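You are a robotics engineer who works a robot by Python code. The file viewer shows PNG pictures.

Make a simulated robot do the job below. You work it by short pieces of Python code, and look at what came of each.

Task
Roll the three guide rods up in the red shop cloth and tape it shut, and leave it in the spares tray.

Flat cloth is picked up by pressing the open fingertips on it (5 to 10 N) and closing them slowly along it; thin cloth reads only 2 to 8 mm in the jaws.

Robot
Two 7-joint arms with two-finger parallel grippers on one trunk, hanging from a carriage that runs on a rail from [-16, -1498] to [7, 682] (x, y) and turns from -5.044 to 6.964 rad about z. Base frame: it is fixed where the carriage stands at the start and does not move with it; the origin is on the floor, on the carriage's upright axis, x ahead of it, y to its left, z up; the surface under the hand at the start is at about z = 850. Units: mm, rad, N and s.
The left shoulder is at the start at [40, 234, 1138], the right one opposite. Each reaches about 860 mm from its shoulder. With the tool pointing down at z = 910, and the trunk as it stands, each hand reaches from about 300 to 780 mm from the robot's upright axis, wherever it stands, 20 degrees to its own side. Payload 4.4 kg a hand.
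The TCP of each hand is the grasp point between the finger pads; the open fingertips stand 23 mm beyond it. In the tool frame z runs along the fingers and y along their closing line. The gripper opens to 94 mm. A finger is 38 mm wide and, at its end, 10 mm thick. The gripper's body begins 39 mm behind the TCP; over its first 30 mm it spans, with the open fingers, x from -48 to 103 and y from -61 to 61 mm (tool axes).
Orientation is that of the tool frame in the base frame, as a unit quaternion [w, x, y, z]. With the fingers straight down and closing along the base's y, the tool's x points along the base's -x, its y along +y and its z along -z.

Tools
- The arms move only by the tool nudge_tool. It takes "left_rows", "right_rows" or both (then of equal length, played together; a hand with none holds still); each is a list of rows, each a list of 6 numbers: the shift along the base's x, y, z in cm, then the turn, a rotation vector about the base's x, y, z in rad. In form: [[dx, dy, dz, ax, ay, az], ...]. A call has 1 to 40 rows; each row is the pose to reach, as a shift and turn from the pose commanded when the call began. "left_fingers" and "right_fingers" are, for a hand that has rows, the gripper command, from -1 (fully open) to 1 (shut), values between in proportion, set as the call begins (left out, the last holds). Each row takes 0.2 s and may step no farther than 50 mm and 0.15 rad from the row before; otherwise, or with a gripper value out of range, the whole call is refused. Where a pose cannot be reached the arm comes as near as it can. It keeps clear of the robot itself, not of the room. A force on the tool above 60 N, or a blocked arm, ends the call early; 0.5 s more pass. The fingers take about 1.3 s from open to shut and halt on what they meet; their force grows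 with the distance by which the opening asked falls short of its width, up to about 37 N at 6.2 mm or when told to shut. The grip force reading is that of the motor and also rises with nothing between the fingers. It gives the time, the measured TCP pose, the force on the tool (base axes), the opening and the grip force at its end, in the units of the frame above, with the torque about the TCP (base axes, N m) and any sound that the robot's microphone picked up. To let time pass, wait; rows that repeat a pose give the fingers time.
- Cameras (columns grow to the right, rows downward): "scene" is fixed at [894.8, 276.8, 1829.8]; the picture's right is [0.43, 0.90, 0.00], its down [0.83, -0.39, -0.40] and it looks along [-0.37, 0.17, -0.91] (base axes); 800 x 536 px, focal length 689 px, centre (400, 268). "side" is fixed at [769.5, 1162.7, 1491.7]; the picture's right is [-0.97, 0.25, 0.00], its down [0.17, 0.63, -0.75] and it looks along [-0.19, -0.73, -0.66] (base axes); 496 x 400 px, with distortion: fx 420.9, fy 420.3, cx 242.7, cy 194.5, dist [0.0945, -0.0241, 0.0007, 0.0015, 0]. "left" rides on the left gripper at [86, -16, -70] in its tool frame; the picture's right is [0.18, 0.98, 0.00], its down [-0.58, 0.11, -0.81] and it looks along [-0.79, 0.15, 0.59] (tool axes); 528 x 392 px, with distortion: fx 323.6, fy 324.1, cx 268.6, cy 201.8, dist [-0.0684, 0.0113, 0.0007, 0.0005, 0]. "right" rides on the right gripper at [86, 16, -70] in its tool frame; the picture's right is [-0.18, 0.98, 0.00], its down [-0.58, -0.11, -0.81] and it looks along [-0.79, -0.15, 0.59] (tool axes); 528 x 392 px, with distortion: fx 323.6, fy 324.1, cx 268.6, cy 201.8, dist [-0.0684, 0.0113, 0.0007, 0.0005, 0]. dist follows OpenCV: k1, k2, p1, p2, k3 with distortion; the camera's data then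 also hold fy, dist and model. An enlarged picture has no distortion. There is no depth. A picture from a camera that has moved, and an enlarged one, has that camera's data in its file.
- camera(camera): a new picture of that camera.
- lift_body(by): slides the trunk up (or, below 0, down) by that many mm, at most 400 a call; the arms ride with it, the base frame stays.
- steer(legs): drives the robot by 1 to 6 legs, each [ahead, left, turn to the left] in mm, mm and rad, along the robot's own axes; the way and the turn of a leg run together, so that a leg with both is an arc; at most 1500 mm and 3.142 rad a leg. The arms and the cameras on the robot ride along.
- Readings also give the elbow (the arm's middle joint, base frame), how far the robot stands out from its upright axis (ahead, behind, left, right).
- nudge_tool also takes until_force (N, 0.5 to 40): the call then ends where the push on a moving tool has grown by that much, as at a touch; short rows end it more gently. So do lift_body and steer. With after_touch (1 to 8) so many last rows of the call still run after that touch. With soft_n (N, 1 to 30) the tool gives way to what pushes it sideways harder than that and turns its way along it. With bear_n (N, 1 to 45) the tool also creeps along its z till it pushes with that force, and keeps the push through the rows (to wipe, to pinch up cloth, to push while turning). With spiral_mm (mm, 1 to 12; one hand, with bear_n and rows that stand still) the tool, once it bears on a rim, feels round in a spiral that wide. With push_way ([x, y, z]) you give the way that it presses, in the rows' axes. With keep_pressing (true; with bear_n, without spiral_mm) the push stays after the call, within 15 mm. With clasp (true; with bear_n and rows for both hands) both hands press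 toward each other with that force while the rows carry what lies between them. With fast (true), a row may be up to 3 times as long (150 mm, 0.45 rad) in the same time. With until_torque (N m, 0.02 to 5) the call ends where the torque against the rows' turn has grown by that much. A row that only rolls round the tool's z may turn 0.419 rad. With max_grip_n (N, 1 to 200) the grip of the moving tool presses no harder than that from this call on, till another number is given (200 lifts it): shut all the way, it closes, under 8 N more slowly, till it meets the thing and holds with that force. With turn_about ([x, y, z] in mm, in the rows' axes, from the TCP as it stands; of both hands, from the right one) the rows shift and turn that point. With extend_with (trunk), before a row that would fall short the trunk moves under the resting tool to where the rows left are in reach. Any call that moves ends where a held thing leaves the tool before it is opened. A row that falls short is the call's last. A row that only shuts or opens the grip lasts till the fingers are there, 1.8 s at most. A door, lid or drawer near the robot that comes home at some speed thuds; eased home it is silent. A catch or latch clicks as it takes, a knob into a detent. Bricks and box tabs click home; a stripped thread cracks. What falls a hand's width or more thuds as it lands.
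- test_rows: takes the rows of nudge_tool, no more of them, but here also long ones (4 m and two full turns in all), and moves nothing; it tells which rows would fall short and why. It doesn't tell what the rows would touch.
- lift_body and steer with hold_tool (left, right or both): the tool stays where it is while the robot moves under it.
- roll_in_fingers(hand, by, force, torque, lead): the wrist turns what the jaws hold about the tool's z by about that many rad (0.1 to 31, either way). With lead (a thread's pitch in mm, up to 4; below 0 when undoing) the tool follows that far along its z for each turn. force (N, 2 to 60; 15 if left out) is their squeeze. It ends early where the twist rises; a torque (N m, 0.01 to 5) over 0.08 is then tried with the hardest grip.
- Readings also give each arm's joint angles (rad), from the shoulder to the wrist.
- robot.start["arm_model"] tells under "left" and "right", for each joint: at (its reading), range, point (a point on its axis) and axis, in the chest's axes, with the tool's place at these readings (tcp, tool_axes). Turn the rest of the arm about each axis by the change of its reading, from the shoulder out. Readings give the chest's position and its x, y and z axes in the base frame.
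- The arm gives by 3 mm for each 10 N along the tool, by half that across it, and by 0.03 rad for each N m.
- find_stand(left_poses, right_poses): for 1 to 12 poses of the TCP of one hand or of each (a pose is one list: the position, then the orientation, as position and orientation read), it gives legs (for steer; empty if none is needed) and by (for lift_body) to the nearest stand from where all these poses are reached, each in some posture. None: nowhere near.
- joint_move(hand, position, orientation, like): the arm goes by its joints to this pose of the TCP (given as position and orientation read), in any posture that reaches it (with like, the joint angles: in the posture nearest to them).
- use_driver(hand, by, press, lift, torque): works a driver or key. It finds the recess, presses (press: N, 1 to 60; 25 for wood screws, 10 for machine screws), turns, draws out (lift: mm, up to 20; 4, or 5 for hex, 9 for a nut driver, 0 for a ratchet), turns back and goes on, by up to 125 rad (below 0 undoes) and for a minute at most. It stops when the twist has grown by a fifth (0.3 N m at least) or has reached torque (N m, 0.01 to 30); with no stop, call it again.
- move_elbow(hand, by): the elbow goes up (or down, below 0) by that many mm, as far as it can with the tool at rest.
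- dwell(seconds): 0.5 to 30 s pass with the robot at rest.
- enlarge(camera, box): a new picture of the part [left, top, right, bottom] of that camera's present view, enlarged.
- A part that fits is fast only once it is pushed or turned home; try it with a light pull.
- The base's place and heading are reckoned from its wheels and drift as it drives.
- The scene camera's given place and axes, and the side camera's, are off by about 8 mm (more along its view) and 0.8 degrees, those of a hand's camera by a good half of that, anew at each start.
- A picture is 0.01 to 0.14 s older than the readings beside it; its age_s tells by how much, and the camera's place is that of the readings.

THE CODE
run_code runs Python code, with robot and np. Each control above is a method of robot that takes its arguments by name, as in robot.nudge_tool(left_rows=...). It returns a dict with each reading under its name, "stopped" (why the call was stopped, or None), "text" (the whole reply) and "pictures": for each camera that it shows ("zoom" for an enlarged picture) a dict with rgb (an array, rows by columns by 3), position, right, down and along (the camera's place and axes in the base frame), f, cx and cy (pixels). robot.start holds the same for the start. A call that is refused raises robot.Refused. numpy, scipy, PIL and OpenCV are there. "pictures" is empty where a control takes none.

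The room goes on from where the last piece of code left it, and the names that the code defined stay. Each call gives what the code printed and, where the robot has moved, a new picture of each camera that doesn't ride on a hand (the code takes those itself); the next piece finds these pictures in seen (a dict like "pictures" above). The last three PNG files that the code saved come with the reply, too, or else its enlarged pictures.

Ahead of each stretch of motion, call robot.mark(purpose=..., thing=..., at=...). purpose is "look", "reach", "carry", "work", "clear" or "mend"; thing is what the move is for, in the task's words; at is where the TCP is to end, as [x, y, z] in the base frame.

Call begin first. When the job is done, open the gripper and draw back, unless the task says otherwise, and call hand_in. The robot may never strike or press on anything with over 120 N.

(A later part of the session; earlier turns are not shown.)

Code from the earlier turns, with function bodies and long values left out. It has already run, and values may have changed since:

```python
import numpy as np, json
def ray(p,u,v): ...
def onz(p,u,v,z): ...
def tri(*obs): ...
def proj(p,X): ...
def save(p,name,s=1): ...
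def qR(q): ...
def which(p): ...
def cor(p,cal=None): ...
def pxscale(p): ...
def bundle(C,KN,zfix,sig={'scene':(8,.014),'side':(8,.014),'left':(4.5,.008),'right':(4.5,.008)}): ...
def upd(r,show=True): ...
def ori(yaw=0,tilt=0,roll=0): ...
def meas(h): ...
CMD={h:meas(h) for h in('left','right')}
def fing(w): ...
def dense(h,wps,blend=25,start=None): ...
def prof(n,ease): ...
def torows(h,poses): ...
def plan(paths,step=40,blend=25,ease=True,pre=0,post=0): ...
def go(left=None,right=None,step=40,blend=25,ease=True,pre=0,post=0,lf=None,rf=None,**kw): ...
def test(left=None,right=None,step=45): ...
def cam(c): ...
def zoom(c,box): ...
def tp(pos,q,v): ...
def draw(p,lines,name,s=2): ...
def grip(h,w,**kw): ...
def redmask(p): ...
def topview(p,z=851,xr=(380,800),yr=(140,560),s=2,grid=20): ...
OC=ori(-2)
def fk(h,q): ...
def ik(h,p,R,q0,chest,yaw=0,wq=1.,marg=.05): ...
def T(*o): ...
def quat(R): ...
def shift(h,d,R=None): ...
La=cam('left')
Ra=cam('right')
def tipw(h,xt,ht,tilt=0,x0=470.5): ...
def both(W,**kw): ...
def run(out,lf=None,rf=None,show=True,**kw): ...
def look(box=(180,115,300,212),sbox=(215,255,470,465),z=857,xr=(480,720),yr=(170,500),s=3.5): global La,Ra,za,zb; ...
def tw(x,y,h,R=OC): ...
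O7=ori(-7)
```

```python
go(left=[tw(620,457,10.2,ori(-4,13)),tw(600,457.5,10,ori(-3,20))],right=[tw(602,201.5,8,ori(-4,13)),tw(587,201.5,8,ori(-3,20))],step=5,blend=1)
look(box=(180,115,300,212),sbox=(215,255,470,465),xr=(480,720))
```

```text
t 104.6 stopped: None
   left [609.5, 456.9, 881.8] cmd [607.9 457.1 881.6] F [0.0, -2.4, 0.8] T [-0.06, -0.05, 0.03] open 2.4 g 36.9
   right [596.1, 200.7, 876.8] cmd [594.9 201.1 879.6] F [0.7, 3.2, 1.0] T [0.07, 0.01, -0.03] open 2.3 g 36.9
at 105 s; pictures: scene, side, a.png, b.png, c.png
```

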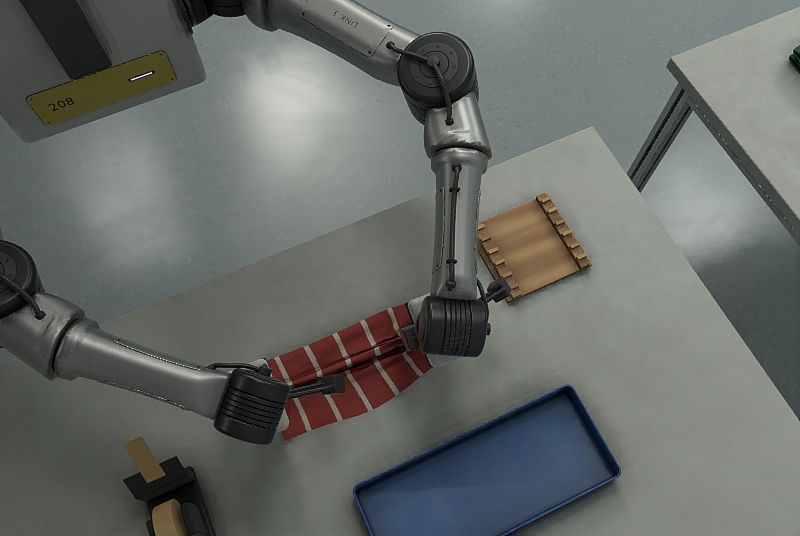

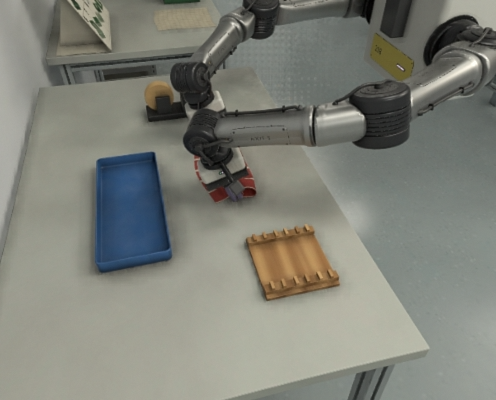

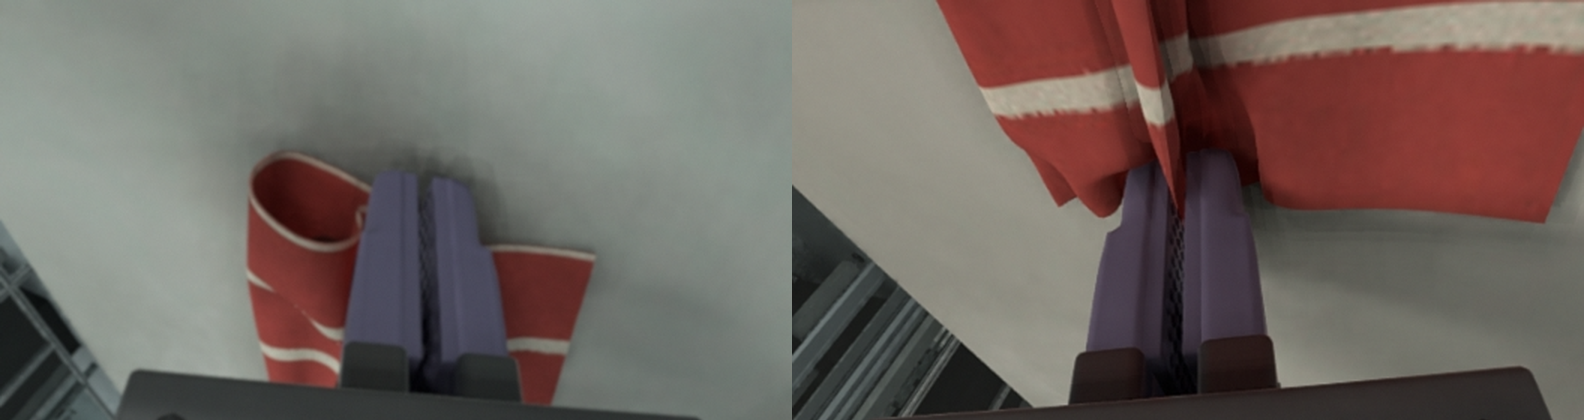

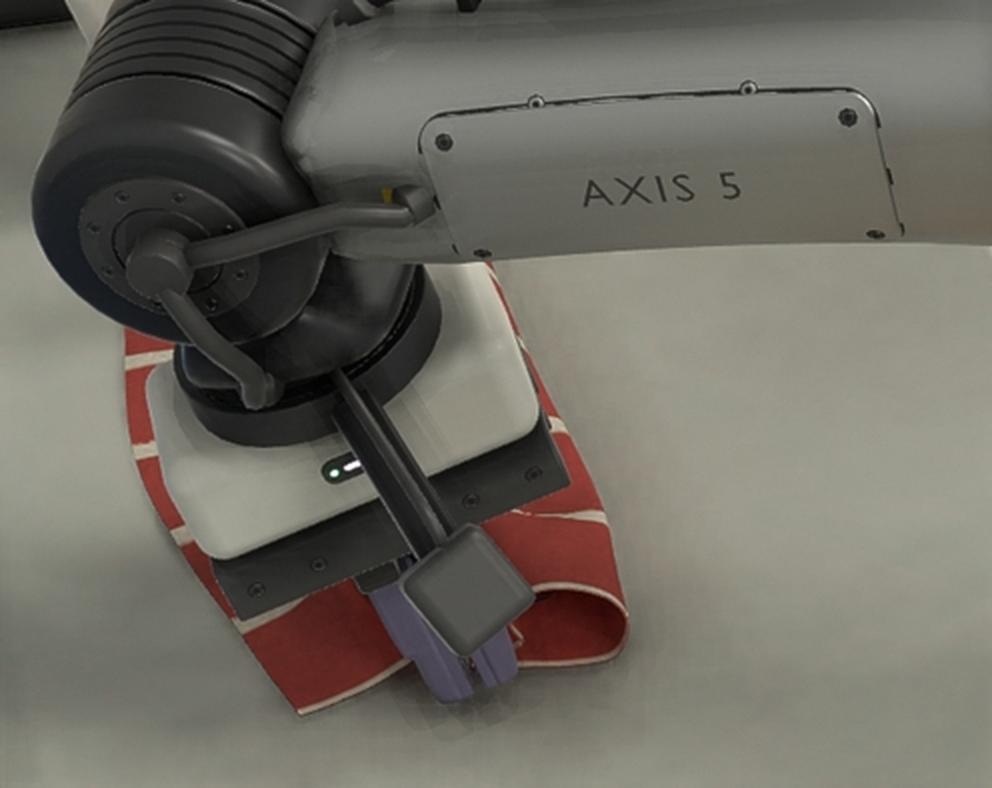

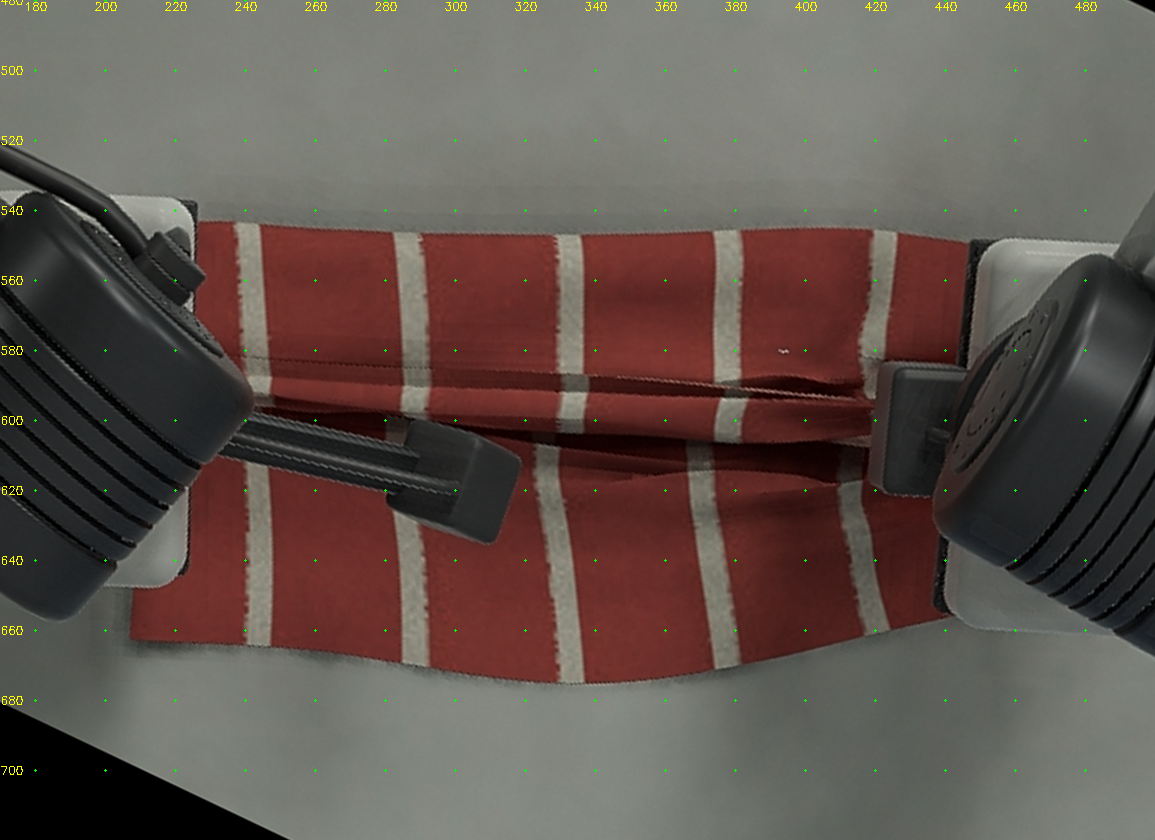

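```python
robot.mark(purpose='clear',thing='hem of the red shop cloth',at=[625,457,925])
go(left=[tw(612,456.5,11,ori(-3,20))],right=[tw(593,202,11,ori(-3,20))],step=5)
run({h:[CMD[h]] for h in CMD},lf=18,rf=18)
go(left=[tw(620,458,34,ori(-3,15)),tw(630,462,60,OC)],right=[tw(601,200,34,ori(-3,15)),tw(612,192,60,OC)],step=22,blend=10)
look(box=(180,115,300,212),sbox=(215,255,470,465),xr=(480,720))
```

```text
t 105.7 stopped: None
   left [618.9, 456.7, 882.2] cmd [619.9 456.1 882.6] F [-0.1, -0.6, 0.0] T [0.02, 0.0, 0.01] open 2.4 g 37.0
   right [601.8, 203.1, 880.6] cmd [600.9 201.6 882.6] F [-0.4, 0.8, 0.2] T [0.01, -0.04, -0.01] open 2.3 g 36.7
t 106.5 stopped: None
   left [618.9, 457.1, 882.2] cmd [619.9 456.1 882.6] F [0.0, 0.1, -0.4] T [0.01, -0.02, 0.0] open 18.2 g 0.0
   right [601.4, 202.8, 880.5] cmd [600.9 201.6 882.6] F [0.0, 0.3, 0.0] T [0.02, -0.02, 0.0] open 18.1 g 0.1
t 108.3 stopped: None
   left [630.3, 461.8, 932.4] cmd [630. 462. 933.] F [-0.4, -0.2, 0.1] T [0.02, 0.0, 0.01] open 18.2 g 0.0
   right [612.4, 192.6, 931.0] cmd [612. 192. 933.] F [0.1, -0.4, -1.0] T [-0.03, 0.01, 0.02] open 18.1 g 0.0
at 108 s; pictures: scene, side, a.png, b.png, c.png
```

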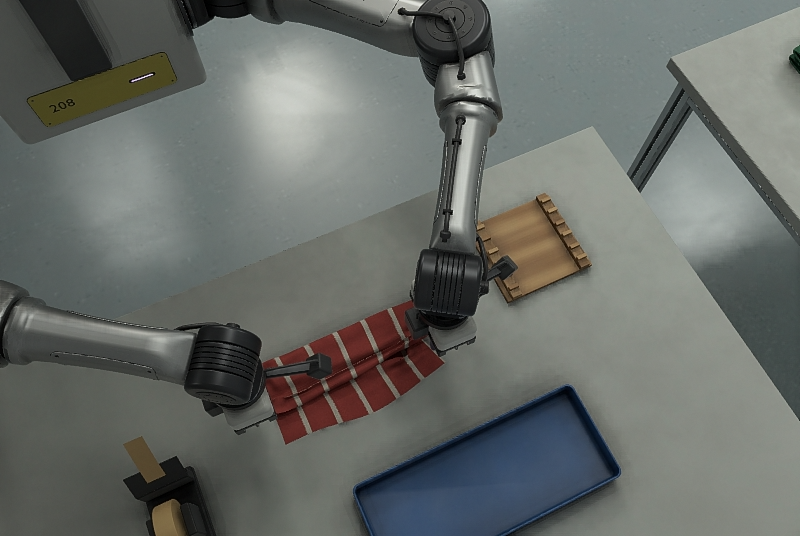

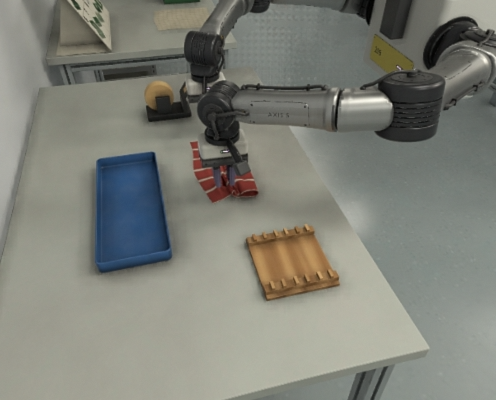

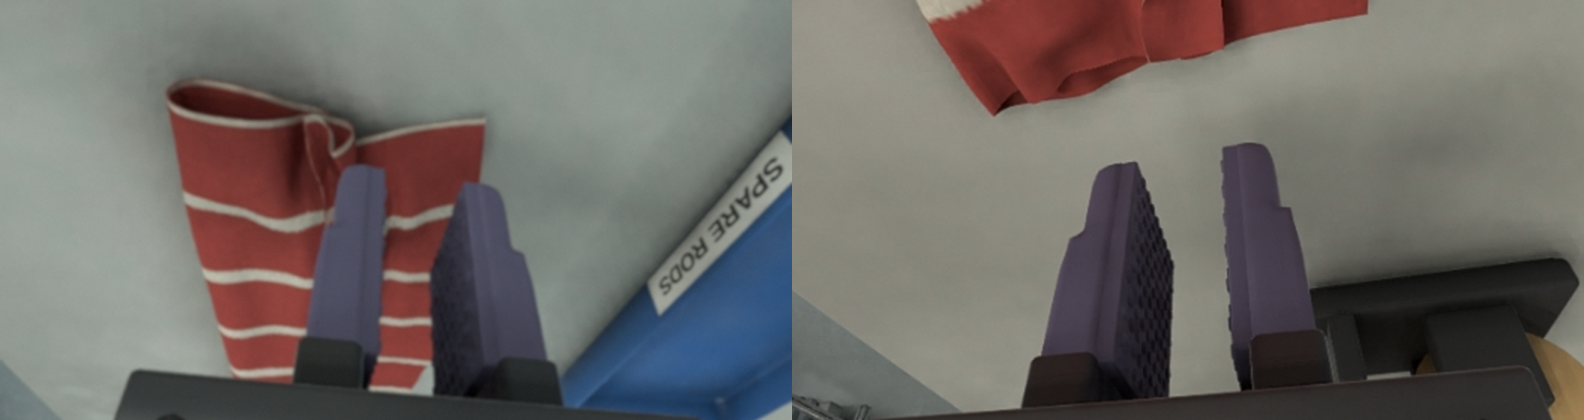

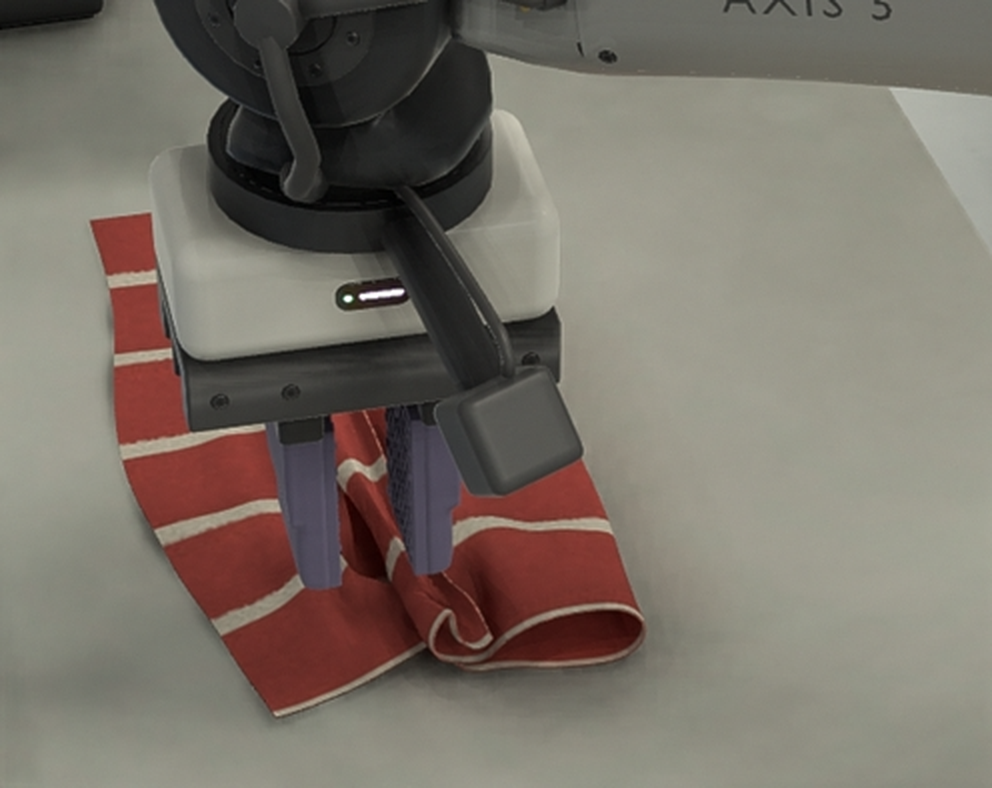

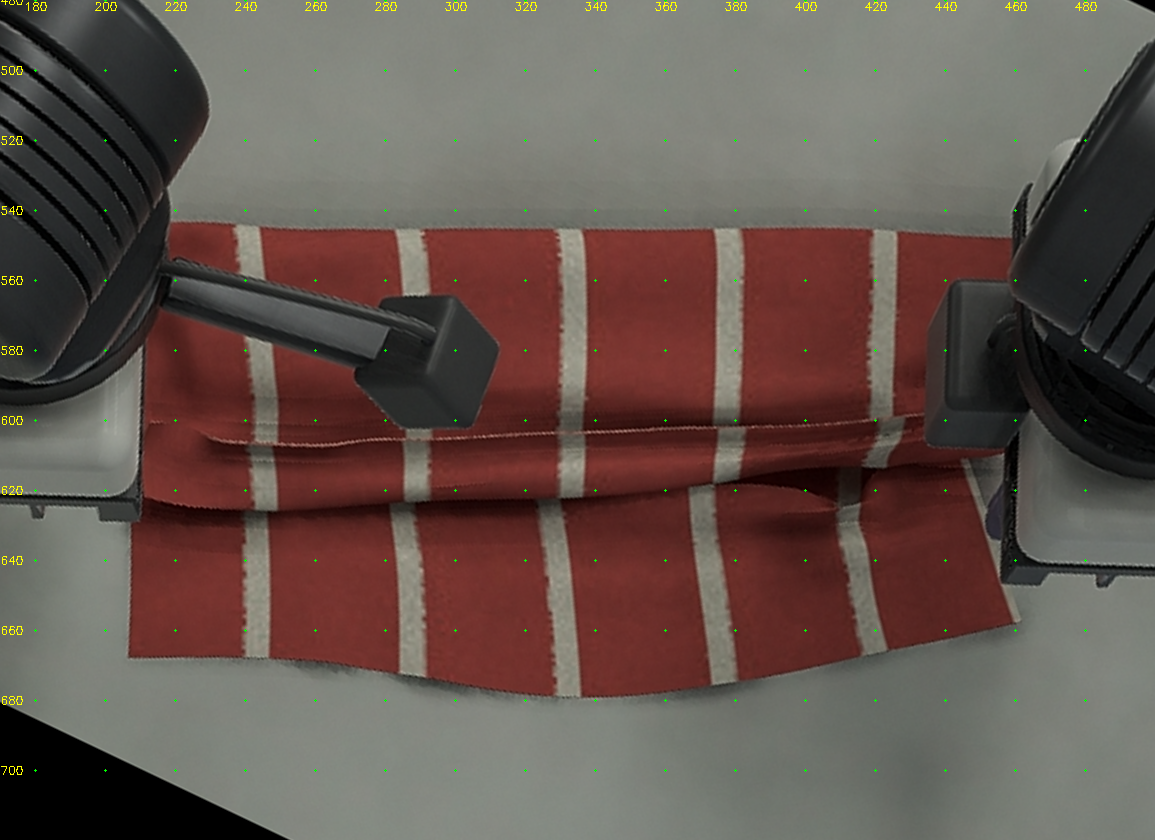

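```python
from scipy import ndimage as ndi
import matplotlib
matplotlib.use('Agg')
```

```text
Traceback (most recent call last):
  File "code56", line 3, in <module>
    import matplotlib
ModuleNotFoundError: No module named 'matplotlib'
at 108 s; pictures: none, as the robot has not moved
```

```python
Lz=zoom('left',[100,40,350,226]);Sz=zoom('scene',[255,290,455,450]);Dz=zoom('side',[185,140,270,208])
save(Lz,'a.png',2);save(Sz,'b.png',1.4);save(Dz,'c.png',2)
```

```text
at 108 s; pictures: a.png, b.png, c.png
```

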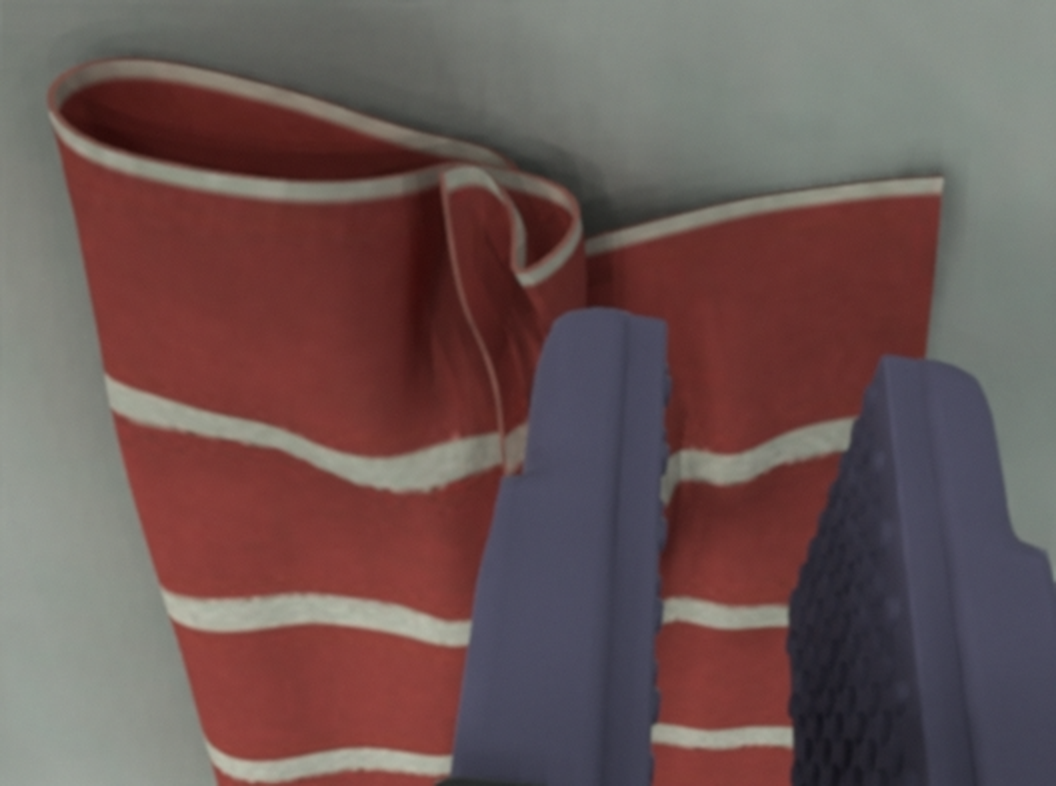

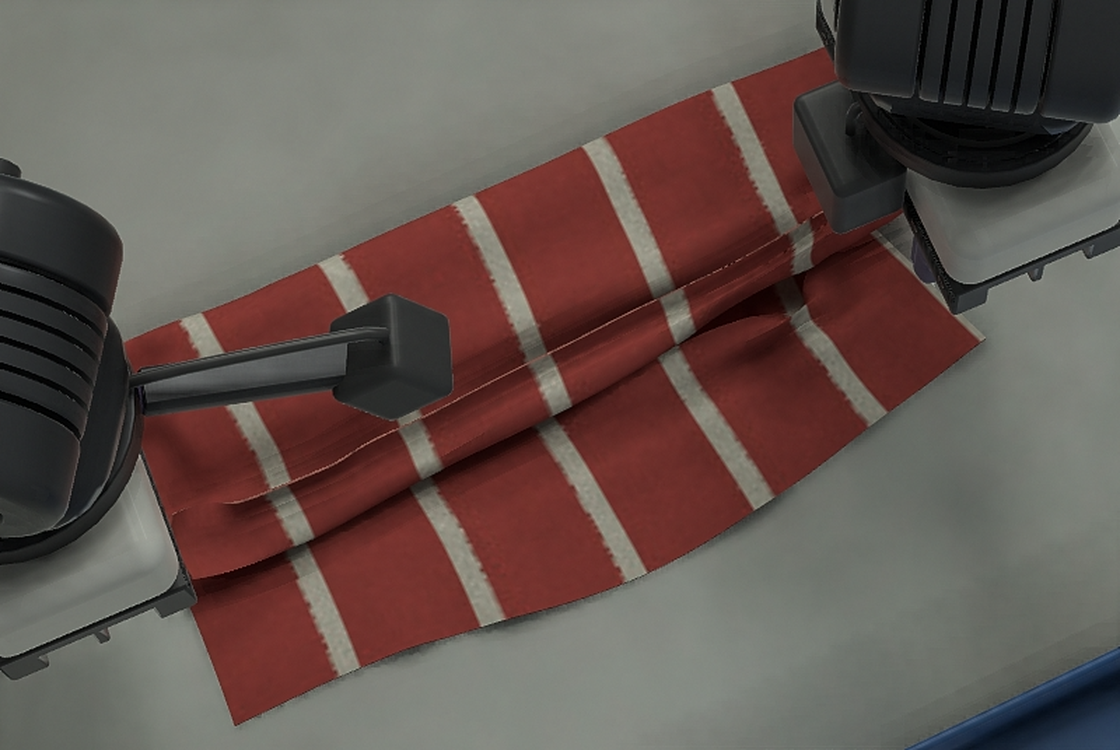

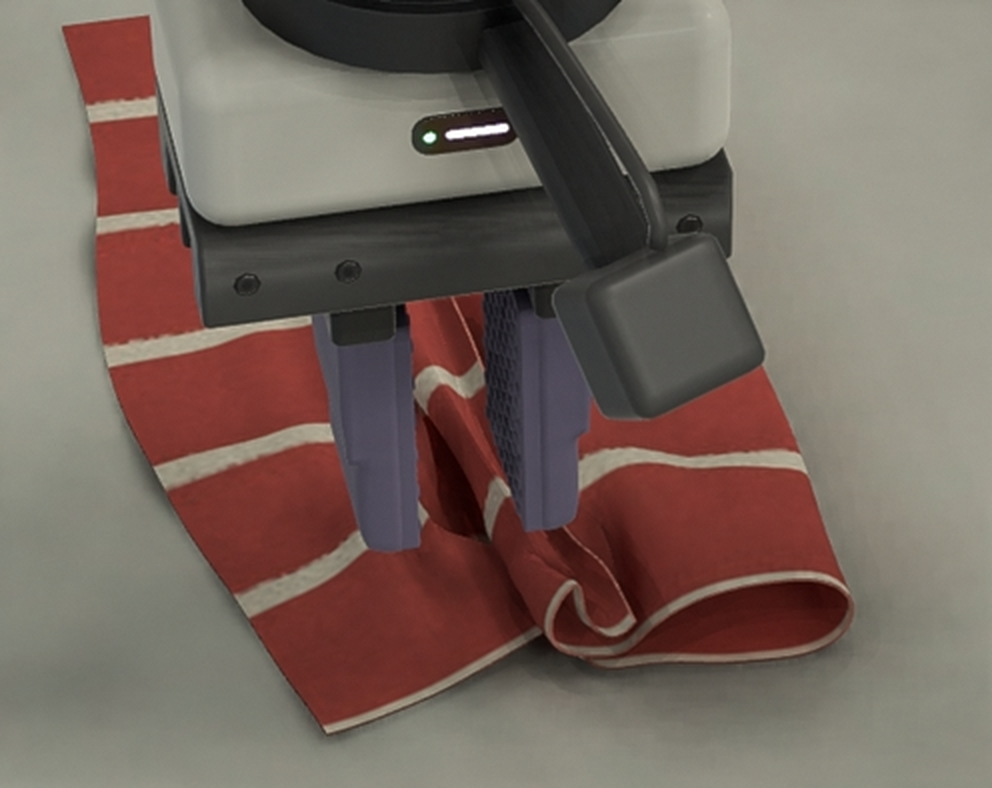

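```python
def curve3d(pa,ptsa,pb,ptsb,zr=(846,885)):
    out=[];B_=np.array(ptsb,float);qa,qb=cor(pa),cor(pb)
    for u,v in ptsa:
        best=None
        for z in np.arange(zr[0],zr[1],.25):
            X=onz(qa,u,v,z);w=proj(qb,X)
            d=min(np.linalg.norm(w-(a+np.clip((w-a)@(b-a)/((b-a)@(b-a)),-.3,1.3)*(b-a))) for a,b in zip(B_[:-1],B_[1:]))
            if best is None or d<best[0]: best=(d,X)
        out.append(best[1].round(1).tolist())
    return out
h2=lambda L,s:[(u/s,v/s) for u,v in L]
print('A',curve3d(Lz,h2([(115,395),(170,415),(230,428),(290,443),(340,465),(400,475),(450,462),(495,452)],2),Sz,h2([(722,88),(748,150),(770,195),(785,228)],1.4)))
print('B',curve3d(Lz,h2([(170,605),(220,615),(280,610),(340,610),(400,622),(460,634)],2),Sz,h2([(595,143),(622,205),(648,265),(662,295)],1.4)))
print('C',curve3d(Lz,h2([(212,755),(260,770),(320,764),(380,760),(440,768)],2),Sz,h2([(464,200),(495,262),(522,322),(538,355)],1.4)))
print('tail A',curve3d(Lz,h2([(680,465),(730,468),(790,447),(845,433)],2),Sz,h2([(798,315),(835,365),(878,418)],1.4)))
```

```text
A [[553.2, 421.0, 867.5], [560.7, 420.4, 869.5], [568.6, 419.7, 870.0], [576.7, 419.1, 871.0], [583.8, 418.7, 873.8], [591.9, 418.6, 874.2], [598.3, 418.8, 871.0], [604.2, 419.0, 868.2]]
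B [[552.9, 376.9, 868.0], [560.8, 376.5, 868.8], [569.8, 376.4, 866.5], [579.2, 376.3, 865.2], [589.1, 375.9, 866.2], [599.0, 375.5, 867.2]]
C [[552.8, 332.1, 867.8], [562.1, 332.2, 870.2], [572.8, 332.8, 868.2], [583.6, 332.8, 866.2], [595.1, 332.9, 867.0]]
tail A [[631.0, 412.5, 860.0], [638.5, 413.8, 860.8], [647.3, 415.9, 857.0], [655.4, 418.1, 855.0]]
at 108 s; pictures: none, as the robot has not moved
```

```python
robot.mark(purpose='work',thing='pull the flap of the red shop cloth snug',at=[660,410,878])
go(left=[tw(632,412,40),tw(632,410,24)],right=[tw(634,236,40),tw(634,238,24)],step=22,blend=8)
r=go(left=[tw(632,410,4)],right=[tw(634,238,4)],step=2.5,ease=False,until_force=3)
look(box=(180,115,300,212),sbox=(215,255,470,465),xr=(480,720))
```

```text
t 109.8 stopped: None
   left [632.5, 409.6, 895.6] cmd [632. 410. 897.] F [0.1, -0.3, 0.4] T [-0.02, -0.04, 0.0] open 18.2 g 0.1
   right [635.1, 239.4, 894.6] cmd [634. 238. 897.] F [0.6, 0.8, 0.4] T [-0.03, -0.01, 0.01] open 18.1 g 0.0
t 111.8 stopped: None
   left [633.2, 408.2, 875.8] cmd [632. 410. 877.] F [0.2, -0.2, 1.7] T [0.01, 0.04, 0.0] open 18.2 g 0.0
   right [633.8, 238.9, 874.5] cmd [634. 238. 877.] F [0.1, 0.3, 1.0] T [0.0, 0.03, -0.03] open 18.1 g 0.1
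at 112 s; pictures: scene, side, a.png, b.png, c.png
```

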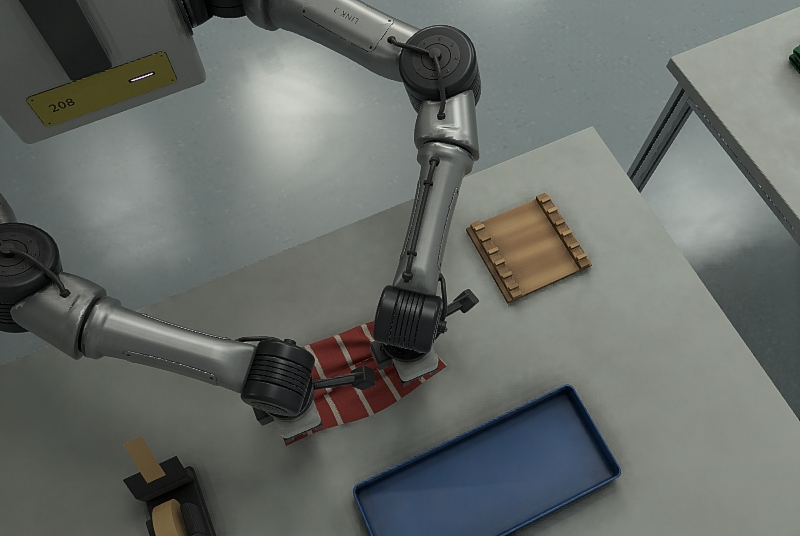

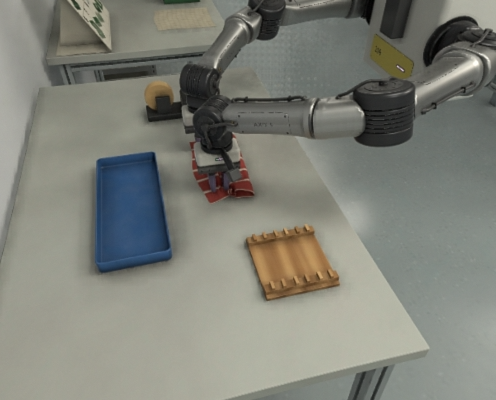

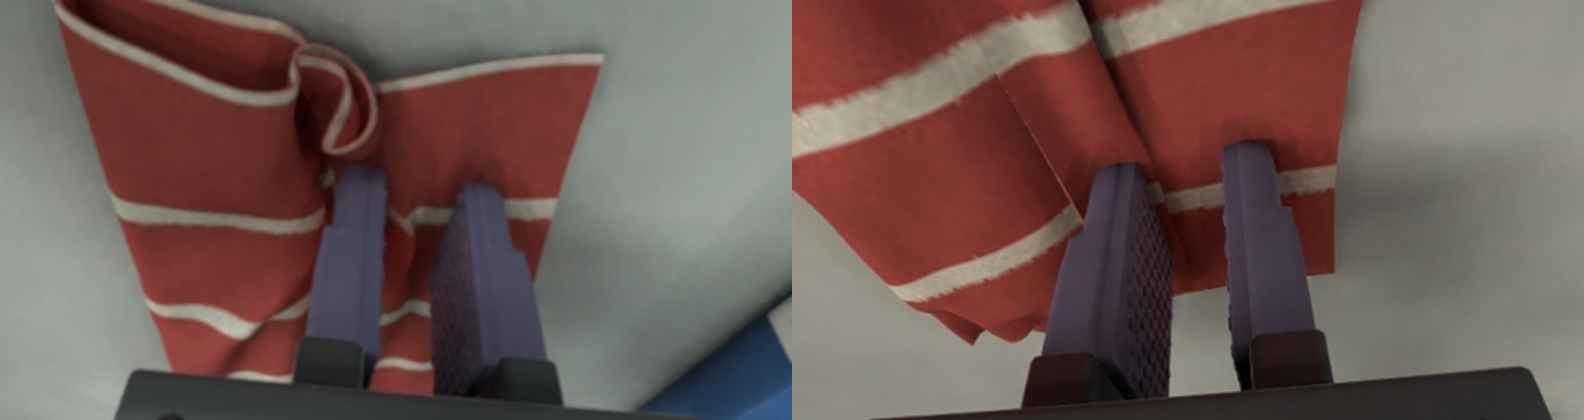

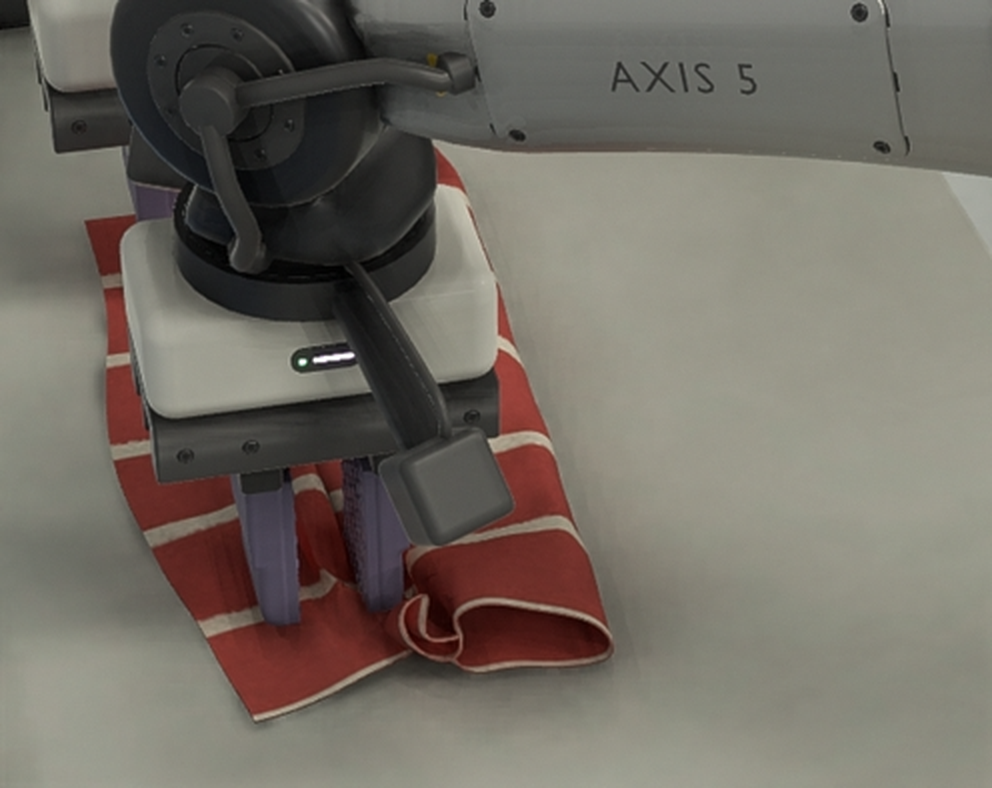

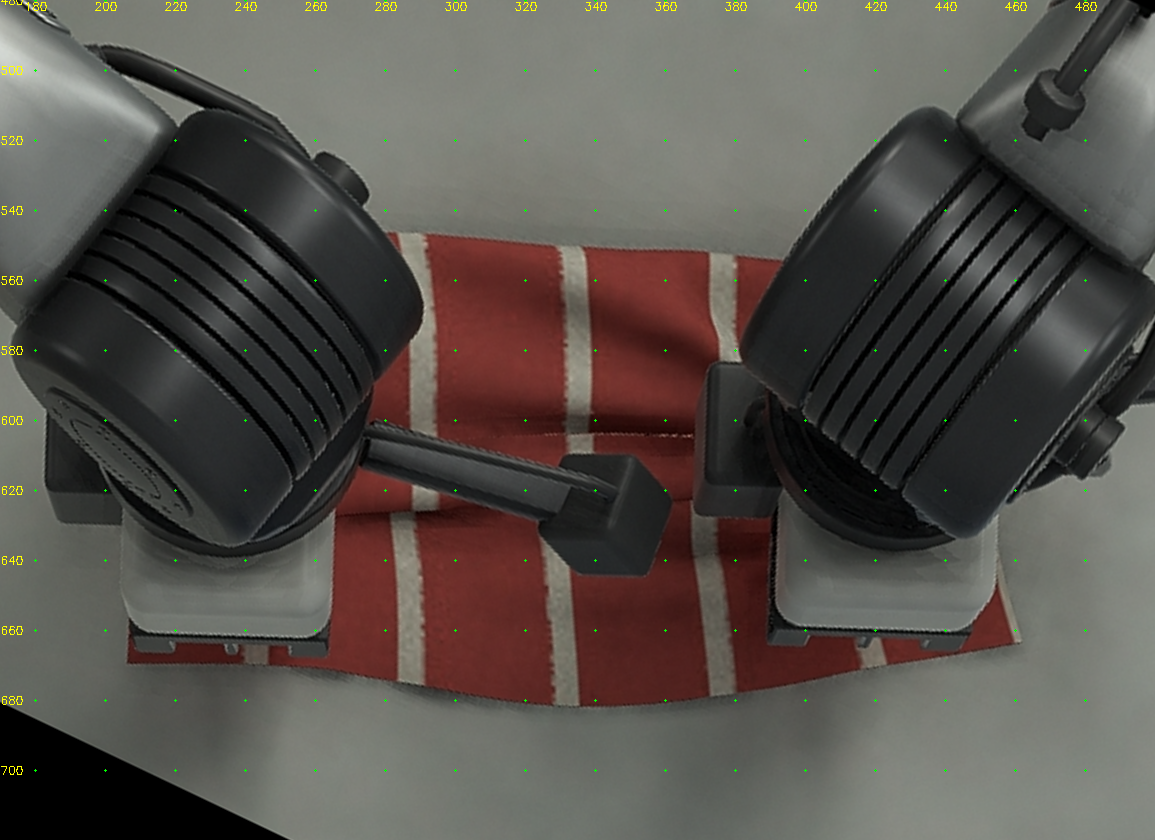

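```python
for h in CMD: CMD[h]=(meas(h)[0],CMD[h][1])
go(left=shift('left',[25,1,0]),right=shift('right',[17,-2,0]),step=4,ease=False,pre=2,bear_n=2.5)
look(box=(180,115,300,212),sbox=(215,255,470,465),xr=(480,720))
```

```text
t 114.4 stopped: None
   left [658.1, 410.3, 874.5] cmd [658.1 410.3 874.5] F [-0.6, 0.0, 0.2] T [0.03, -0.03, 0.0] open 15.6 g 0.0
   right [652.3, 237.4, 874.4] cmd [652.3 237.4 874.4] F [-0.9, 0.2, 3.0] T [0.01, 0.11, 0.01] open 17.8 g 0.1
at 115 s; pictures: scene, side, a.png, b.png, c.png
```

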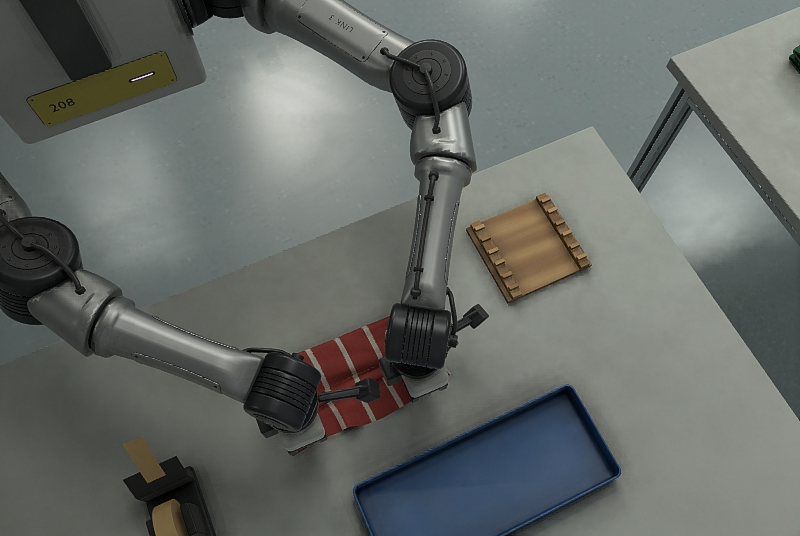

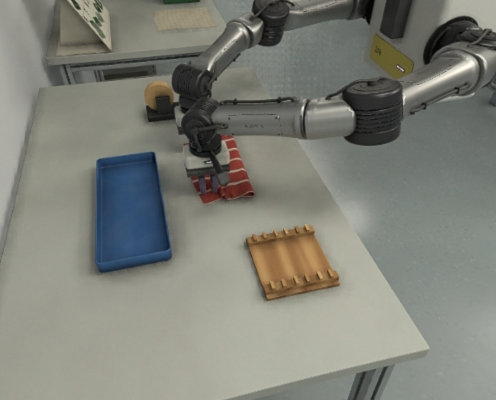

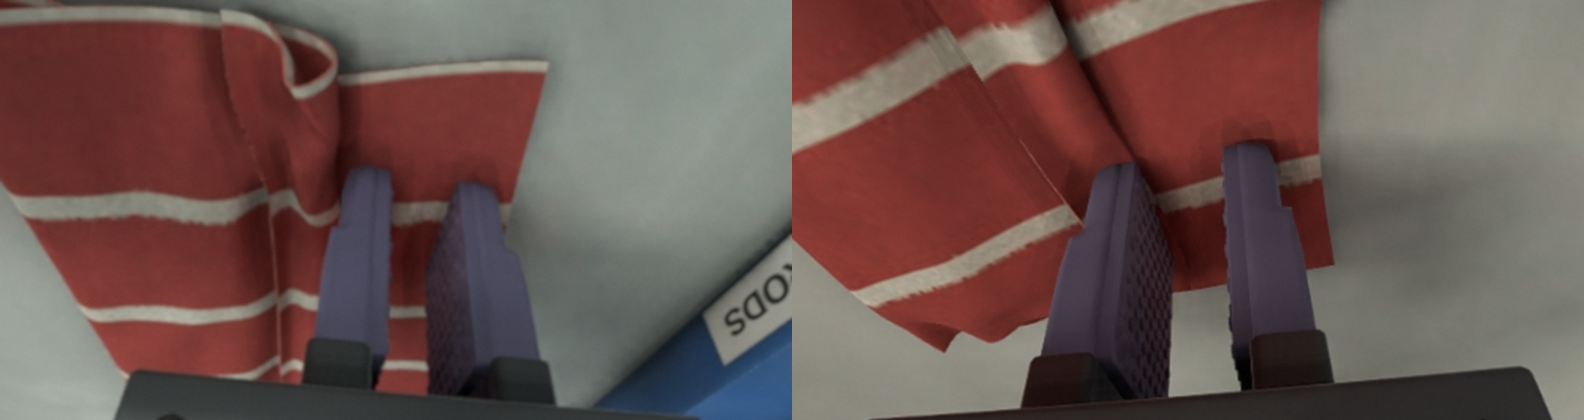

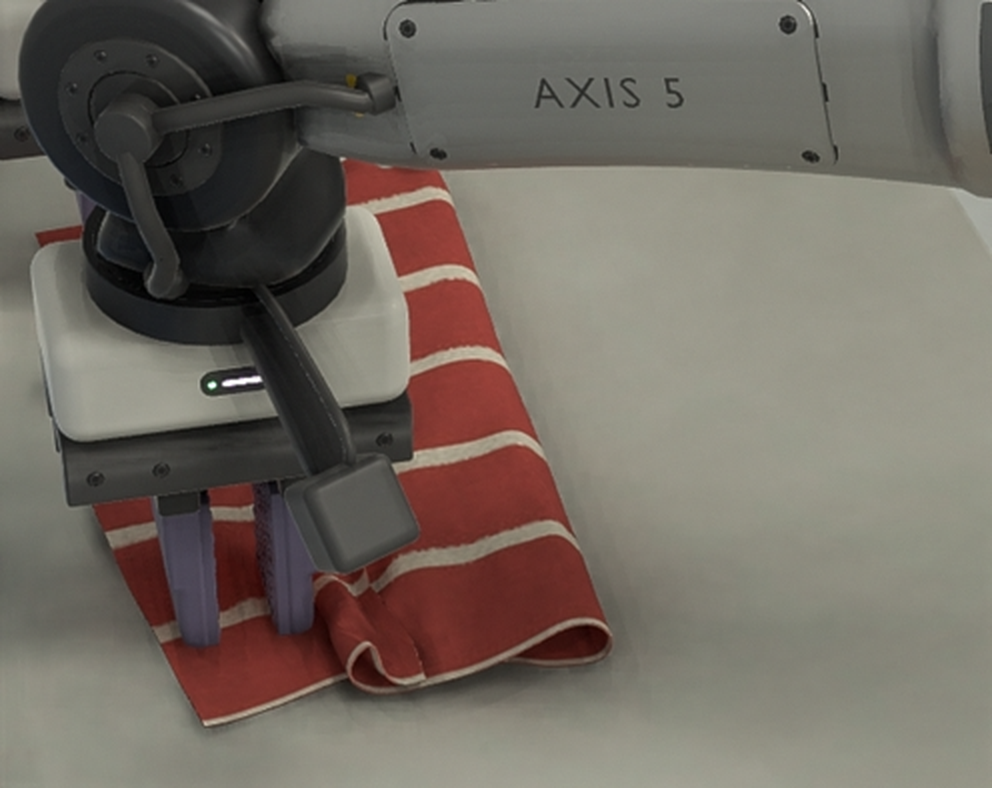

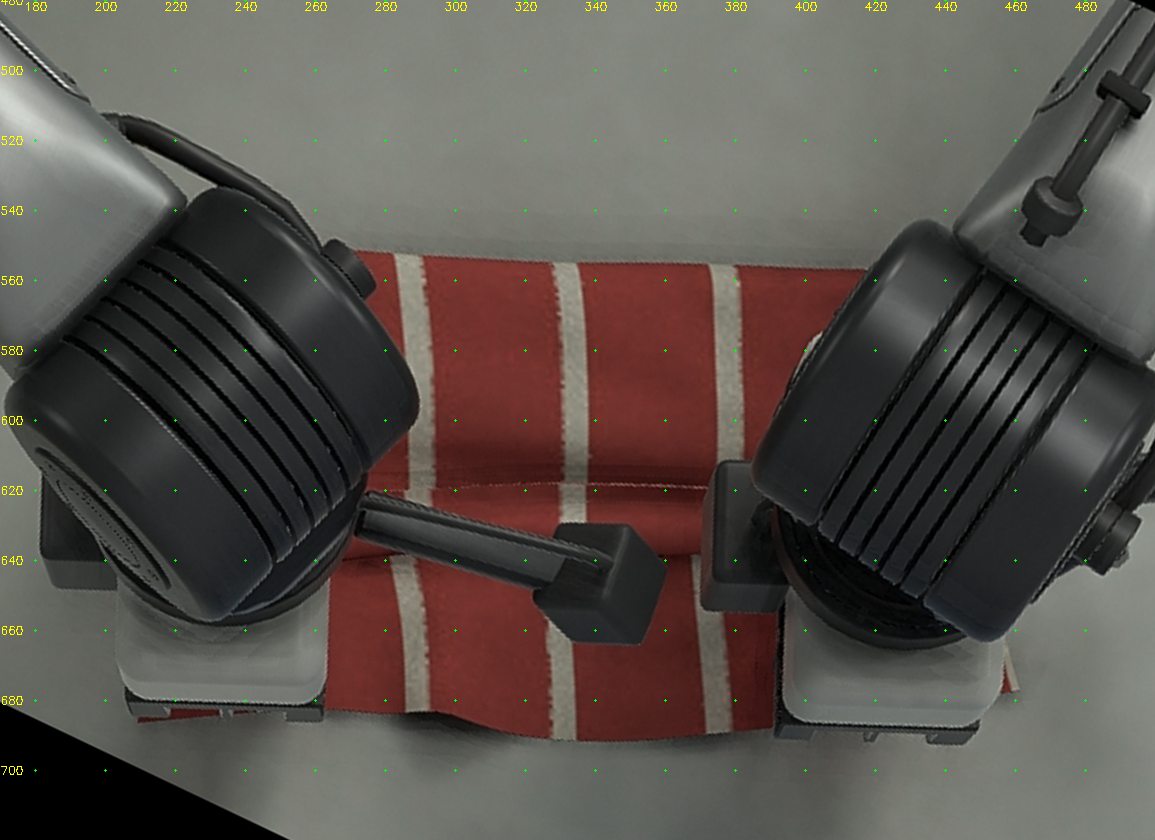

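```python
def ony(p,u,v,y):
    o,d=ray(cor(p),u,v);return (o+d*(y-o[1])/d[1]).round(1)
print('A',[ony(La,u/1.5,v/1.5,419).tolist() for u,v in[(20,208),(70,210),(130,204),(170,208),(210,212),(240,207),(262,200),(285,200),(315,218)]])
print('B',[ony(La,u/1.5,v/1.5,377).tolist() for u,v in[(85,314),(130,316),(180,314),(220,316),(250,310),(275,304),(290,298),(315,303)]])
print('D',[ony(Ra,(u-792)/1.5,v/1.5,289).tolist() for u,v in[(795,128),(850,100),(900,78),(945,52),(975,58),(1020,42),(1062,35)]])
print('E',[ony(Ra,(u-792)/1.5,v/1.5,245).tolist() for u,v in[(865,298),(900,285),(950,272),(990,250),(1030,232),(1072,215)]])
```

```text
A [[569.7, 419.0, 869.0], [580.3, 419.0, 868.2], [592.3, 419.0, 864.5], [601.4, 419.0, 864.5], [610.4, 419.0, 864.5], [616.7, 419.0, 861.9], [621.2, 419.0, 858.8], [626.5, 419.0, 857.9], [634.3, 419.0, 862.9]]
B [[568.9, 377.0, 868.7], [581.5, 377.0, 868.0], [595.3, 377.0, 865.8], [606.8, 377.0, 865.3], [615.1, 377.0, 862.2], [622.1, 377.0, 859.2], [626.3, 377.0, 856.4], [634.1, 377.0, 857.4]]
D [[582.1, 289.0, 862.7], [592.7, 289.0, 857.4], [603.0, 289.0, 853.9], [610.9, 289.0, 847.5], [620.1, 289.0, 854.7], [629.1, 289.0, 853.0], [637.9, 289.0, 855.0]]
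E [[562.9, 245.0, 868.5], [573.0, 245.0, 866.0], [587.9, 245.0, 864.4], [598.0, 245.0, 859.0], [608.5, 245.0, 854.9], [619.7, 245.0, 851.4]]
at 115 s; pictures: none, as the robot has not moved
```

```python
robot.mark(purpose='work',thing='snug the rods into the fold of the red shop cloth',at=[610,408,877])
go(left=[tw(658,409,20)],right=[tw(652,239,20)],step=12)
go(left=[tw(643,408.5,20),tw(643,408.5,14)],right=[tw(632,239,20),tw(632,239,14)],step=10,blend=3,lf=30,rf=42)
r=go(left=[tw(643,408.5,5.5)],right=[tw(632,239,6)],step=2.2,ease=False,until_force=3)
look(box=(180,115,300,212),sbox=(215,255,470,465),xr=(480,720))
```

```text
t 115.8 stopped: None
   left [657.8, 410.0, 894.3] cmd [658. 409. 893.] F [0.0, 0.7, 0.0] T [0.01, 0.04, 0.02] open 18.2 g 0.1
   right [651.1, 238.5, 891.9] cmd [652. 239. 893.] F [0.1, 0.2, 0.1] T [-0.01, 0.05, 0.0] open 17.8 g 0.1
t 117.1 stopped: None
   left [642.1, 409.4, 887.9] cmd [643.  408.5 887. ] F [0.3, 0.2, -0.3] T [0.0, -0.02, 0.0] open 30.4 g 0.0
   right [631.1, 239.2, 887.8] cmd [632. 239. 887.] F [-0.8, 0.0, 0.2] T [0.03, -0.01, 0.03] open 42.0 g 0.0
t 118.3 stopped: None
   left [642.2, 407.9, 877.7] cmd [643.  408.5 878.5] F [-0.1, -0.5, -0.4] T [-0.02, 0.03, -0.03] open 30.4 g 0.2
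   right [630.7, 239.2, 878.9] cmd [632. 239. 879.] F [0.5, 0.6, 0.4] T [0.0, 0.01, -0.03] open 42.0 g 0.0
at 118 s; pictures: scene, side, a.png, b.png, c.png
```

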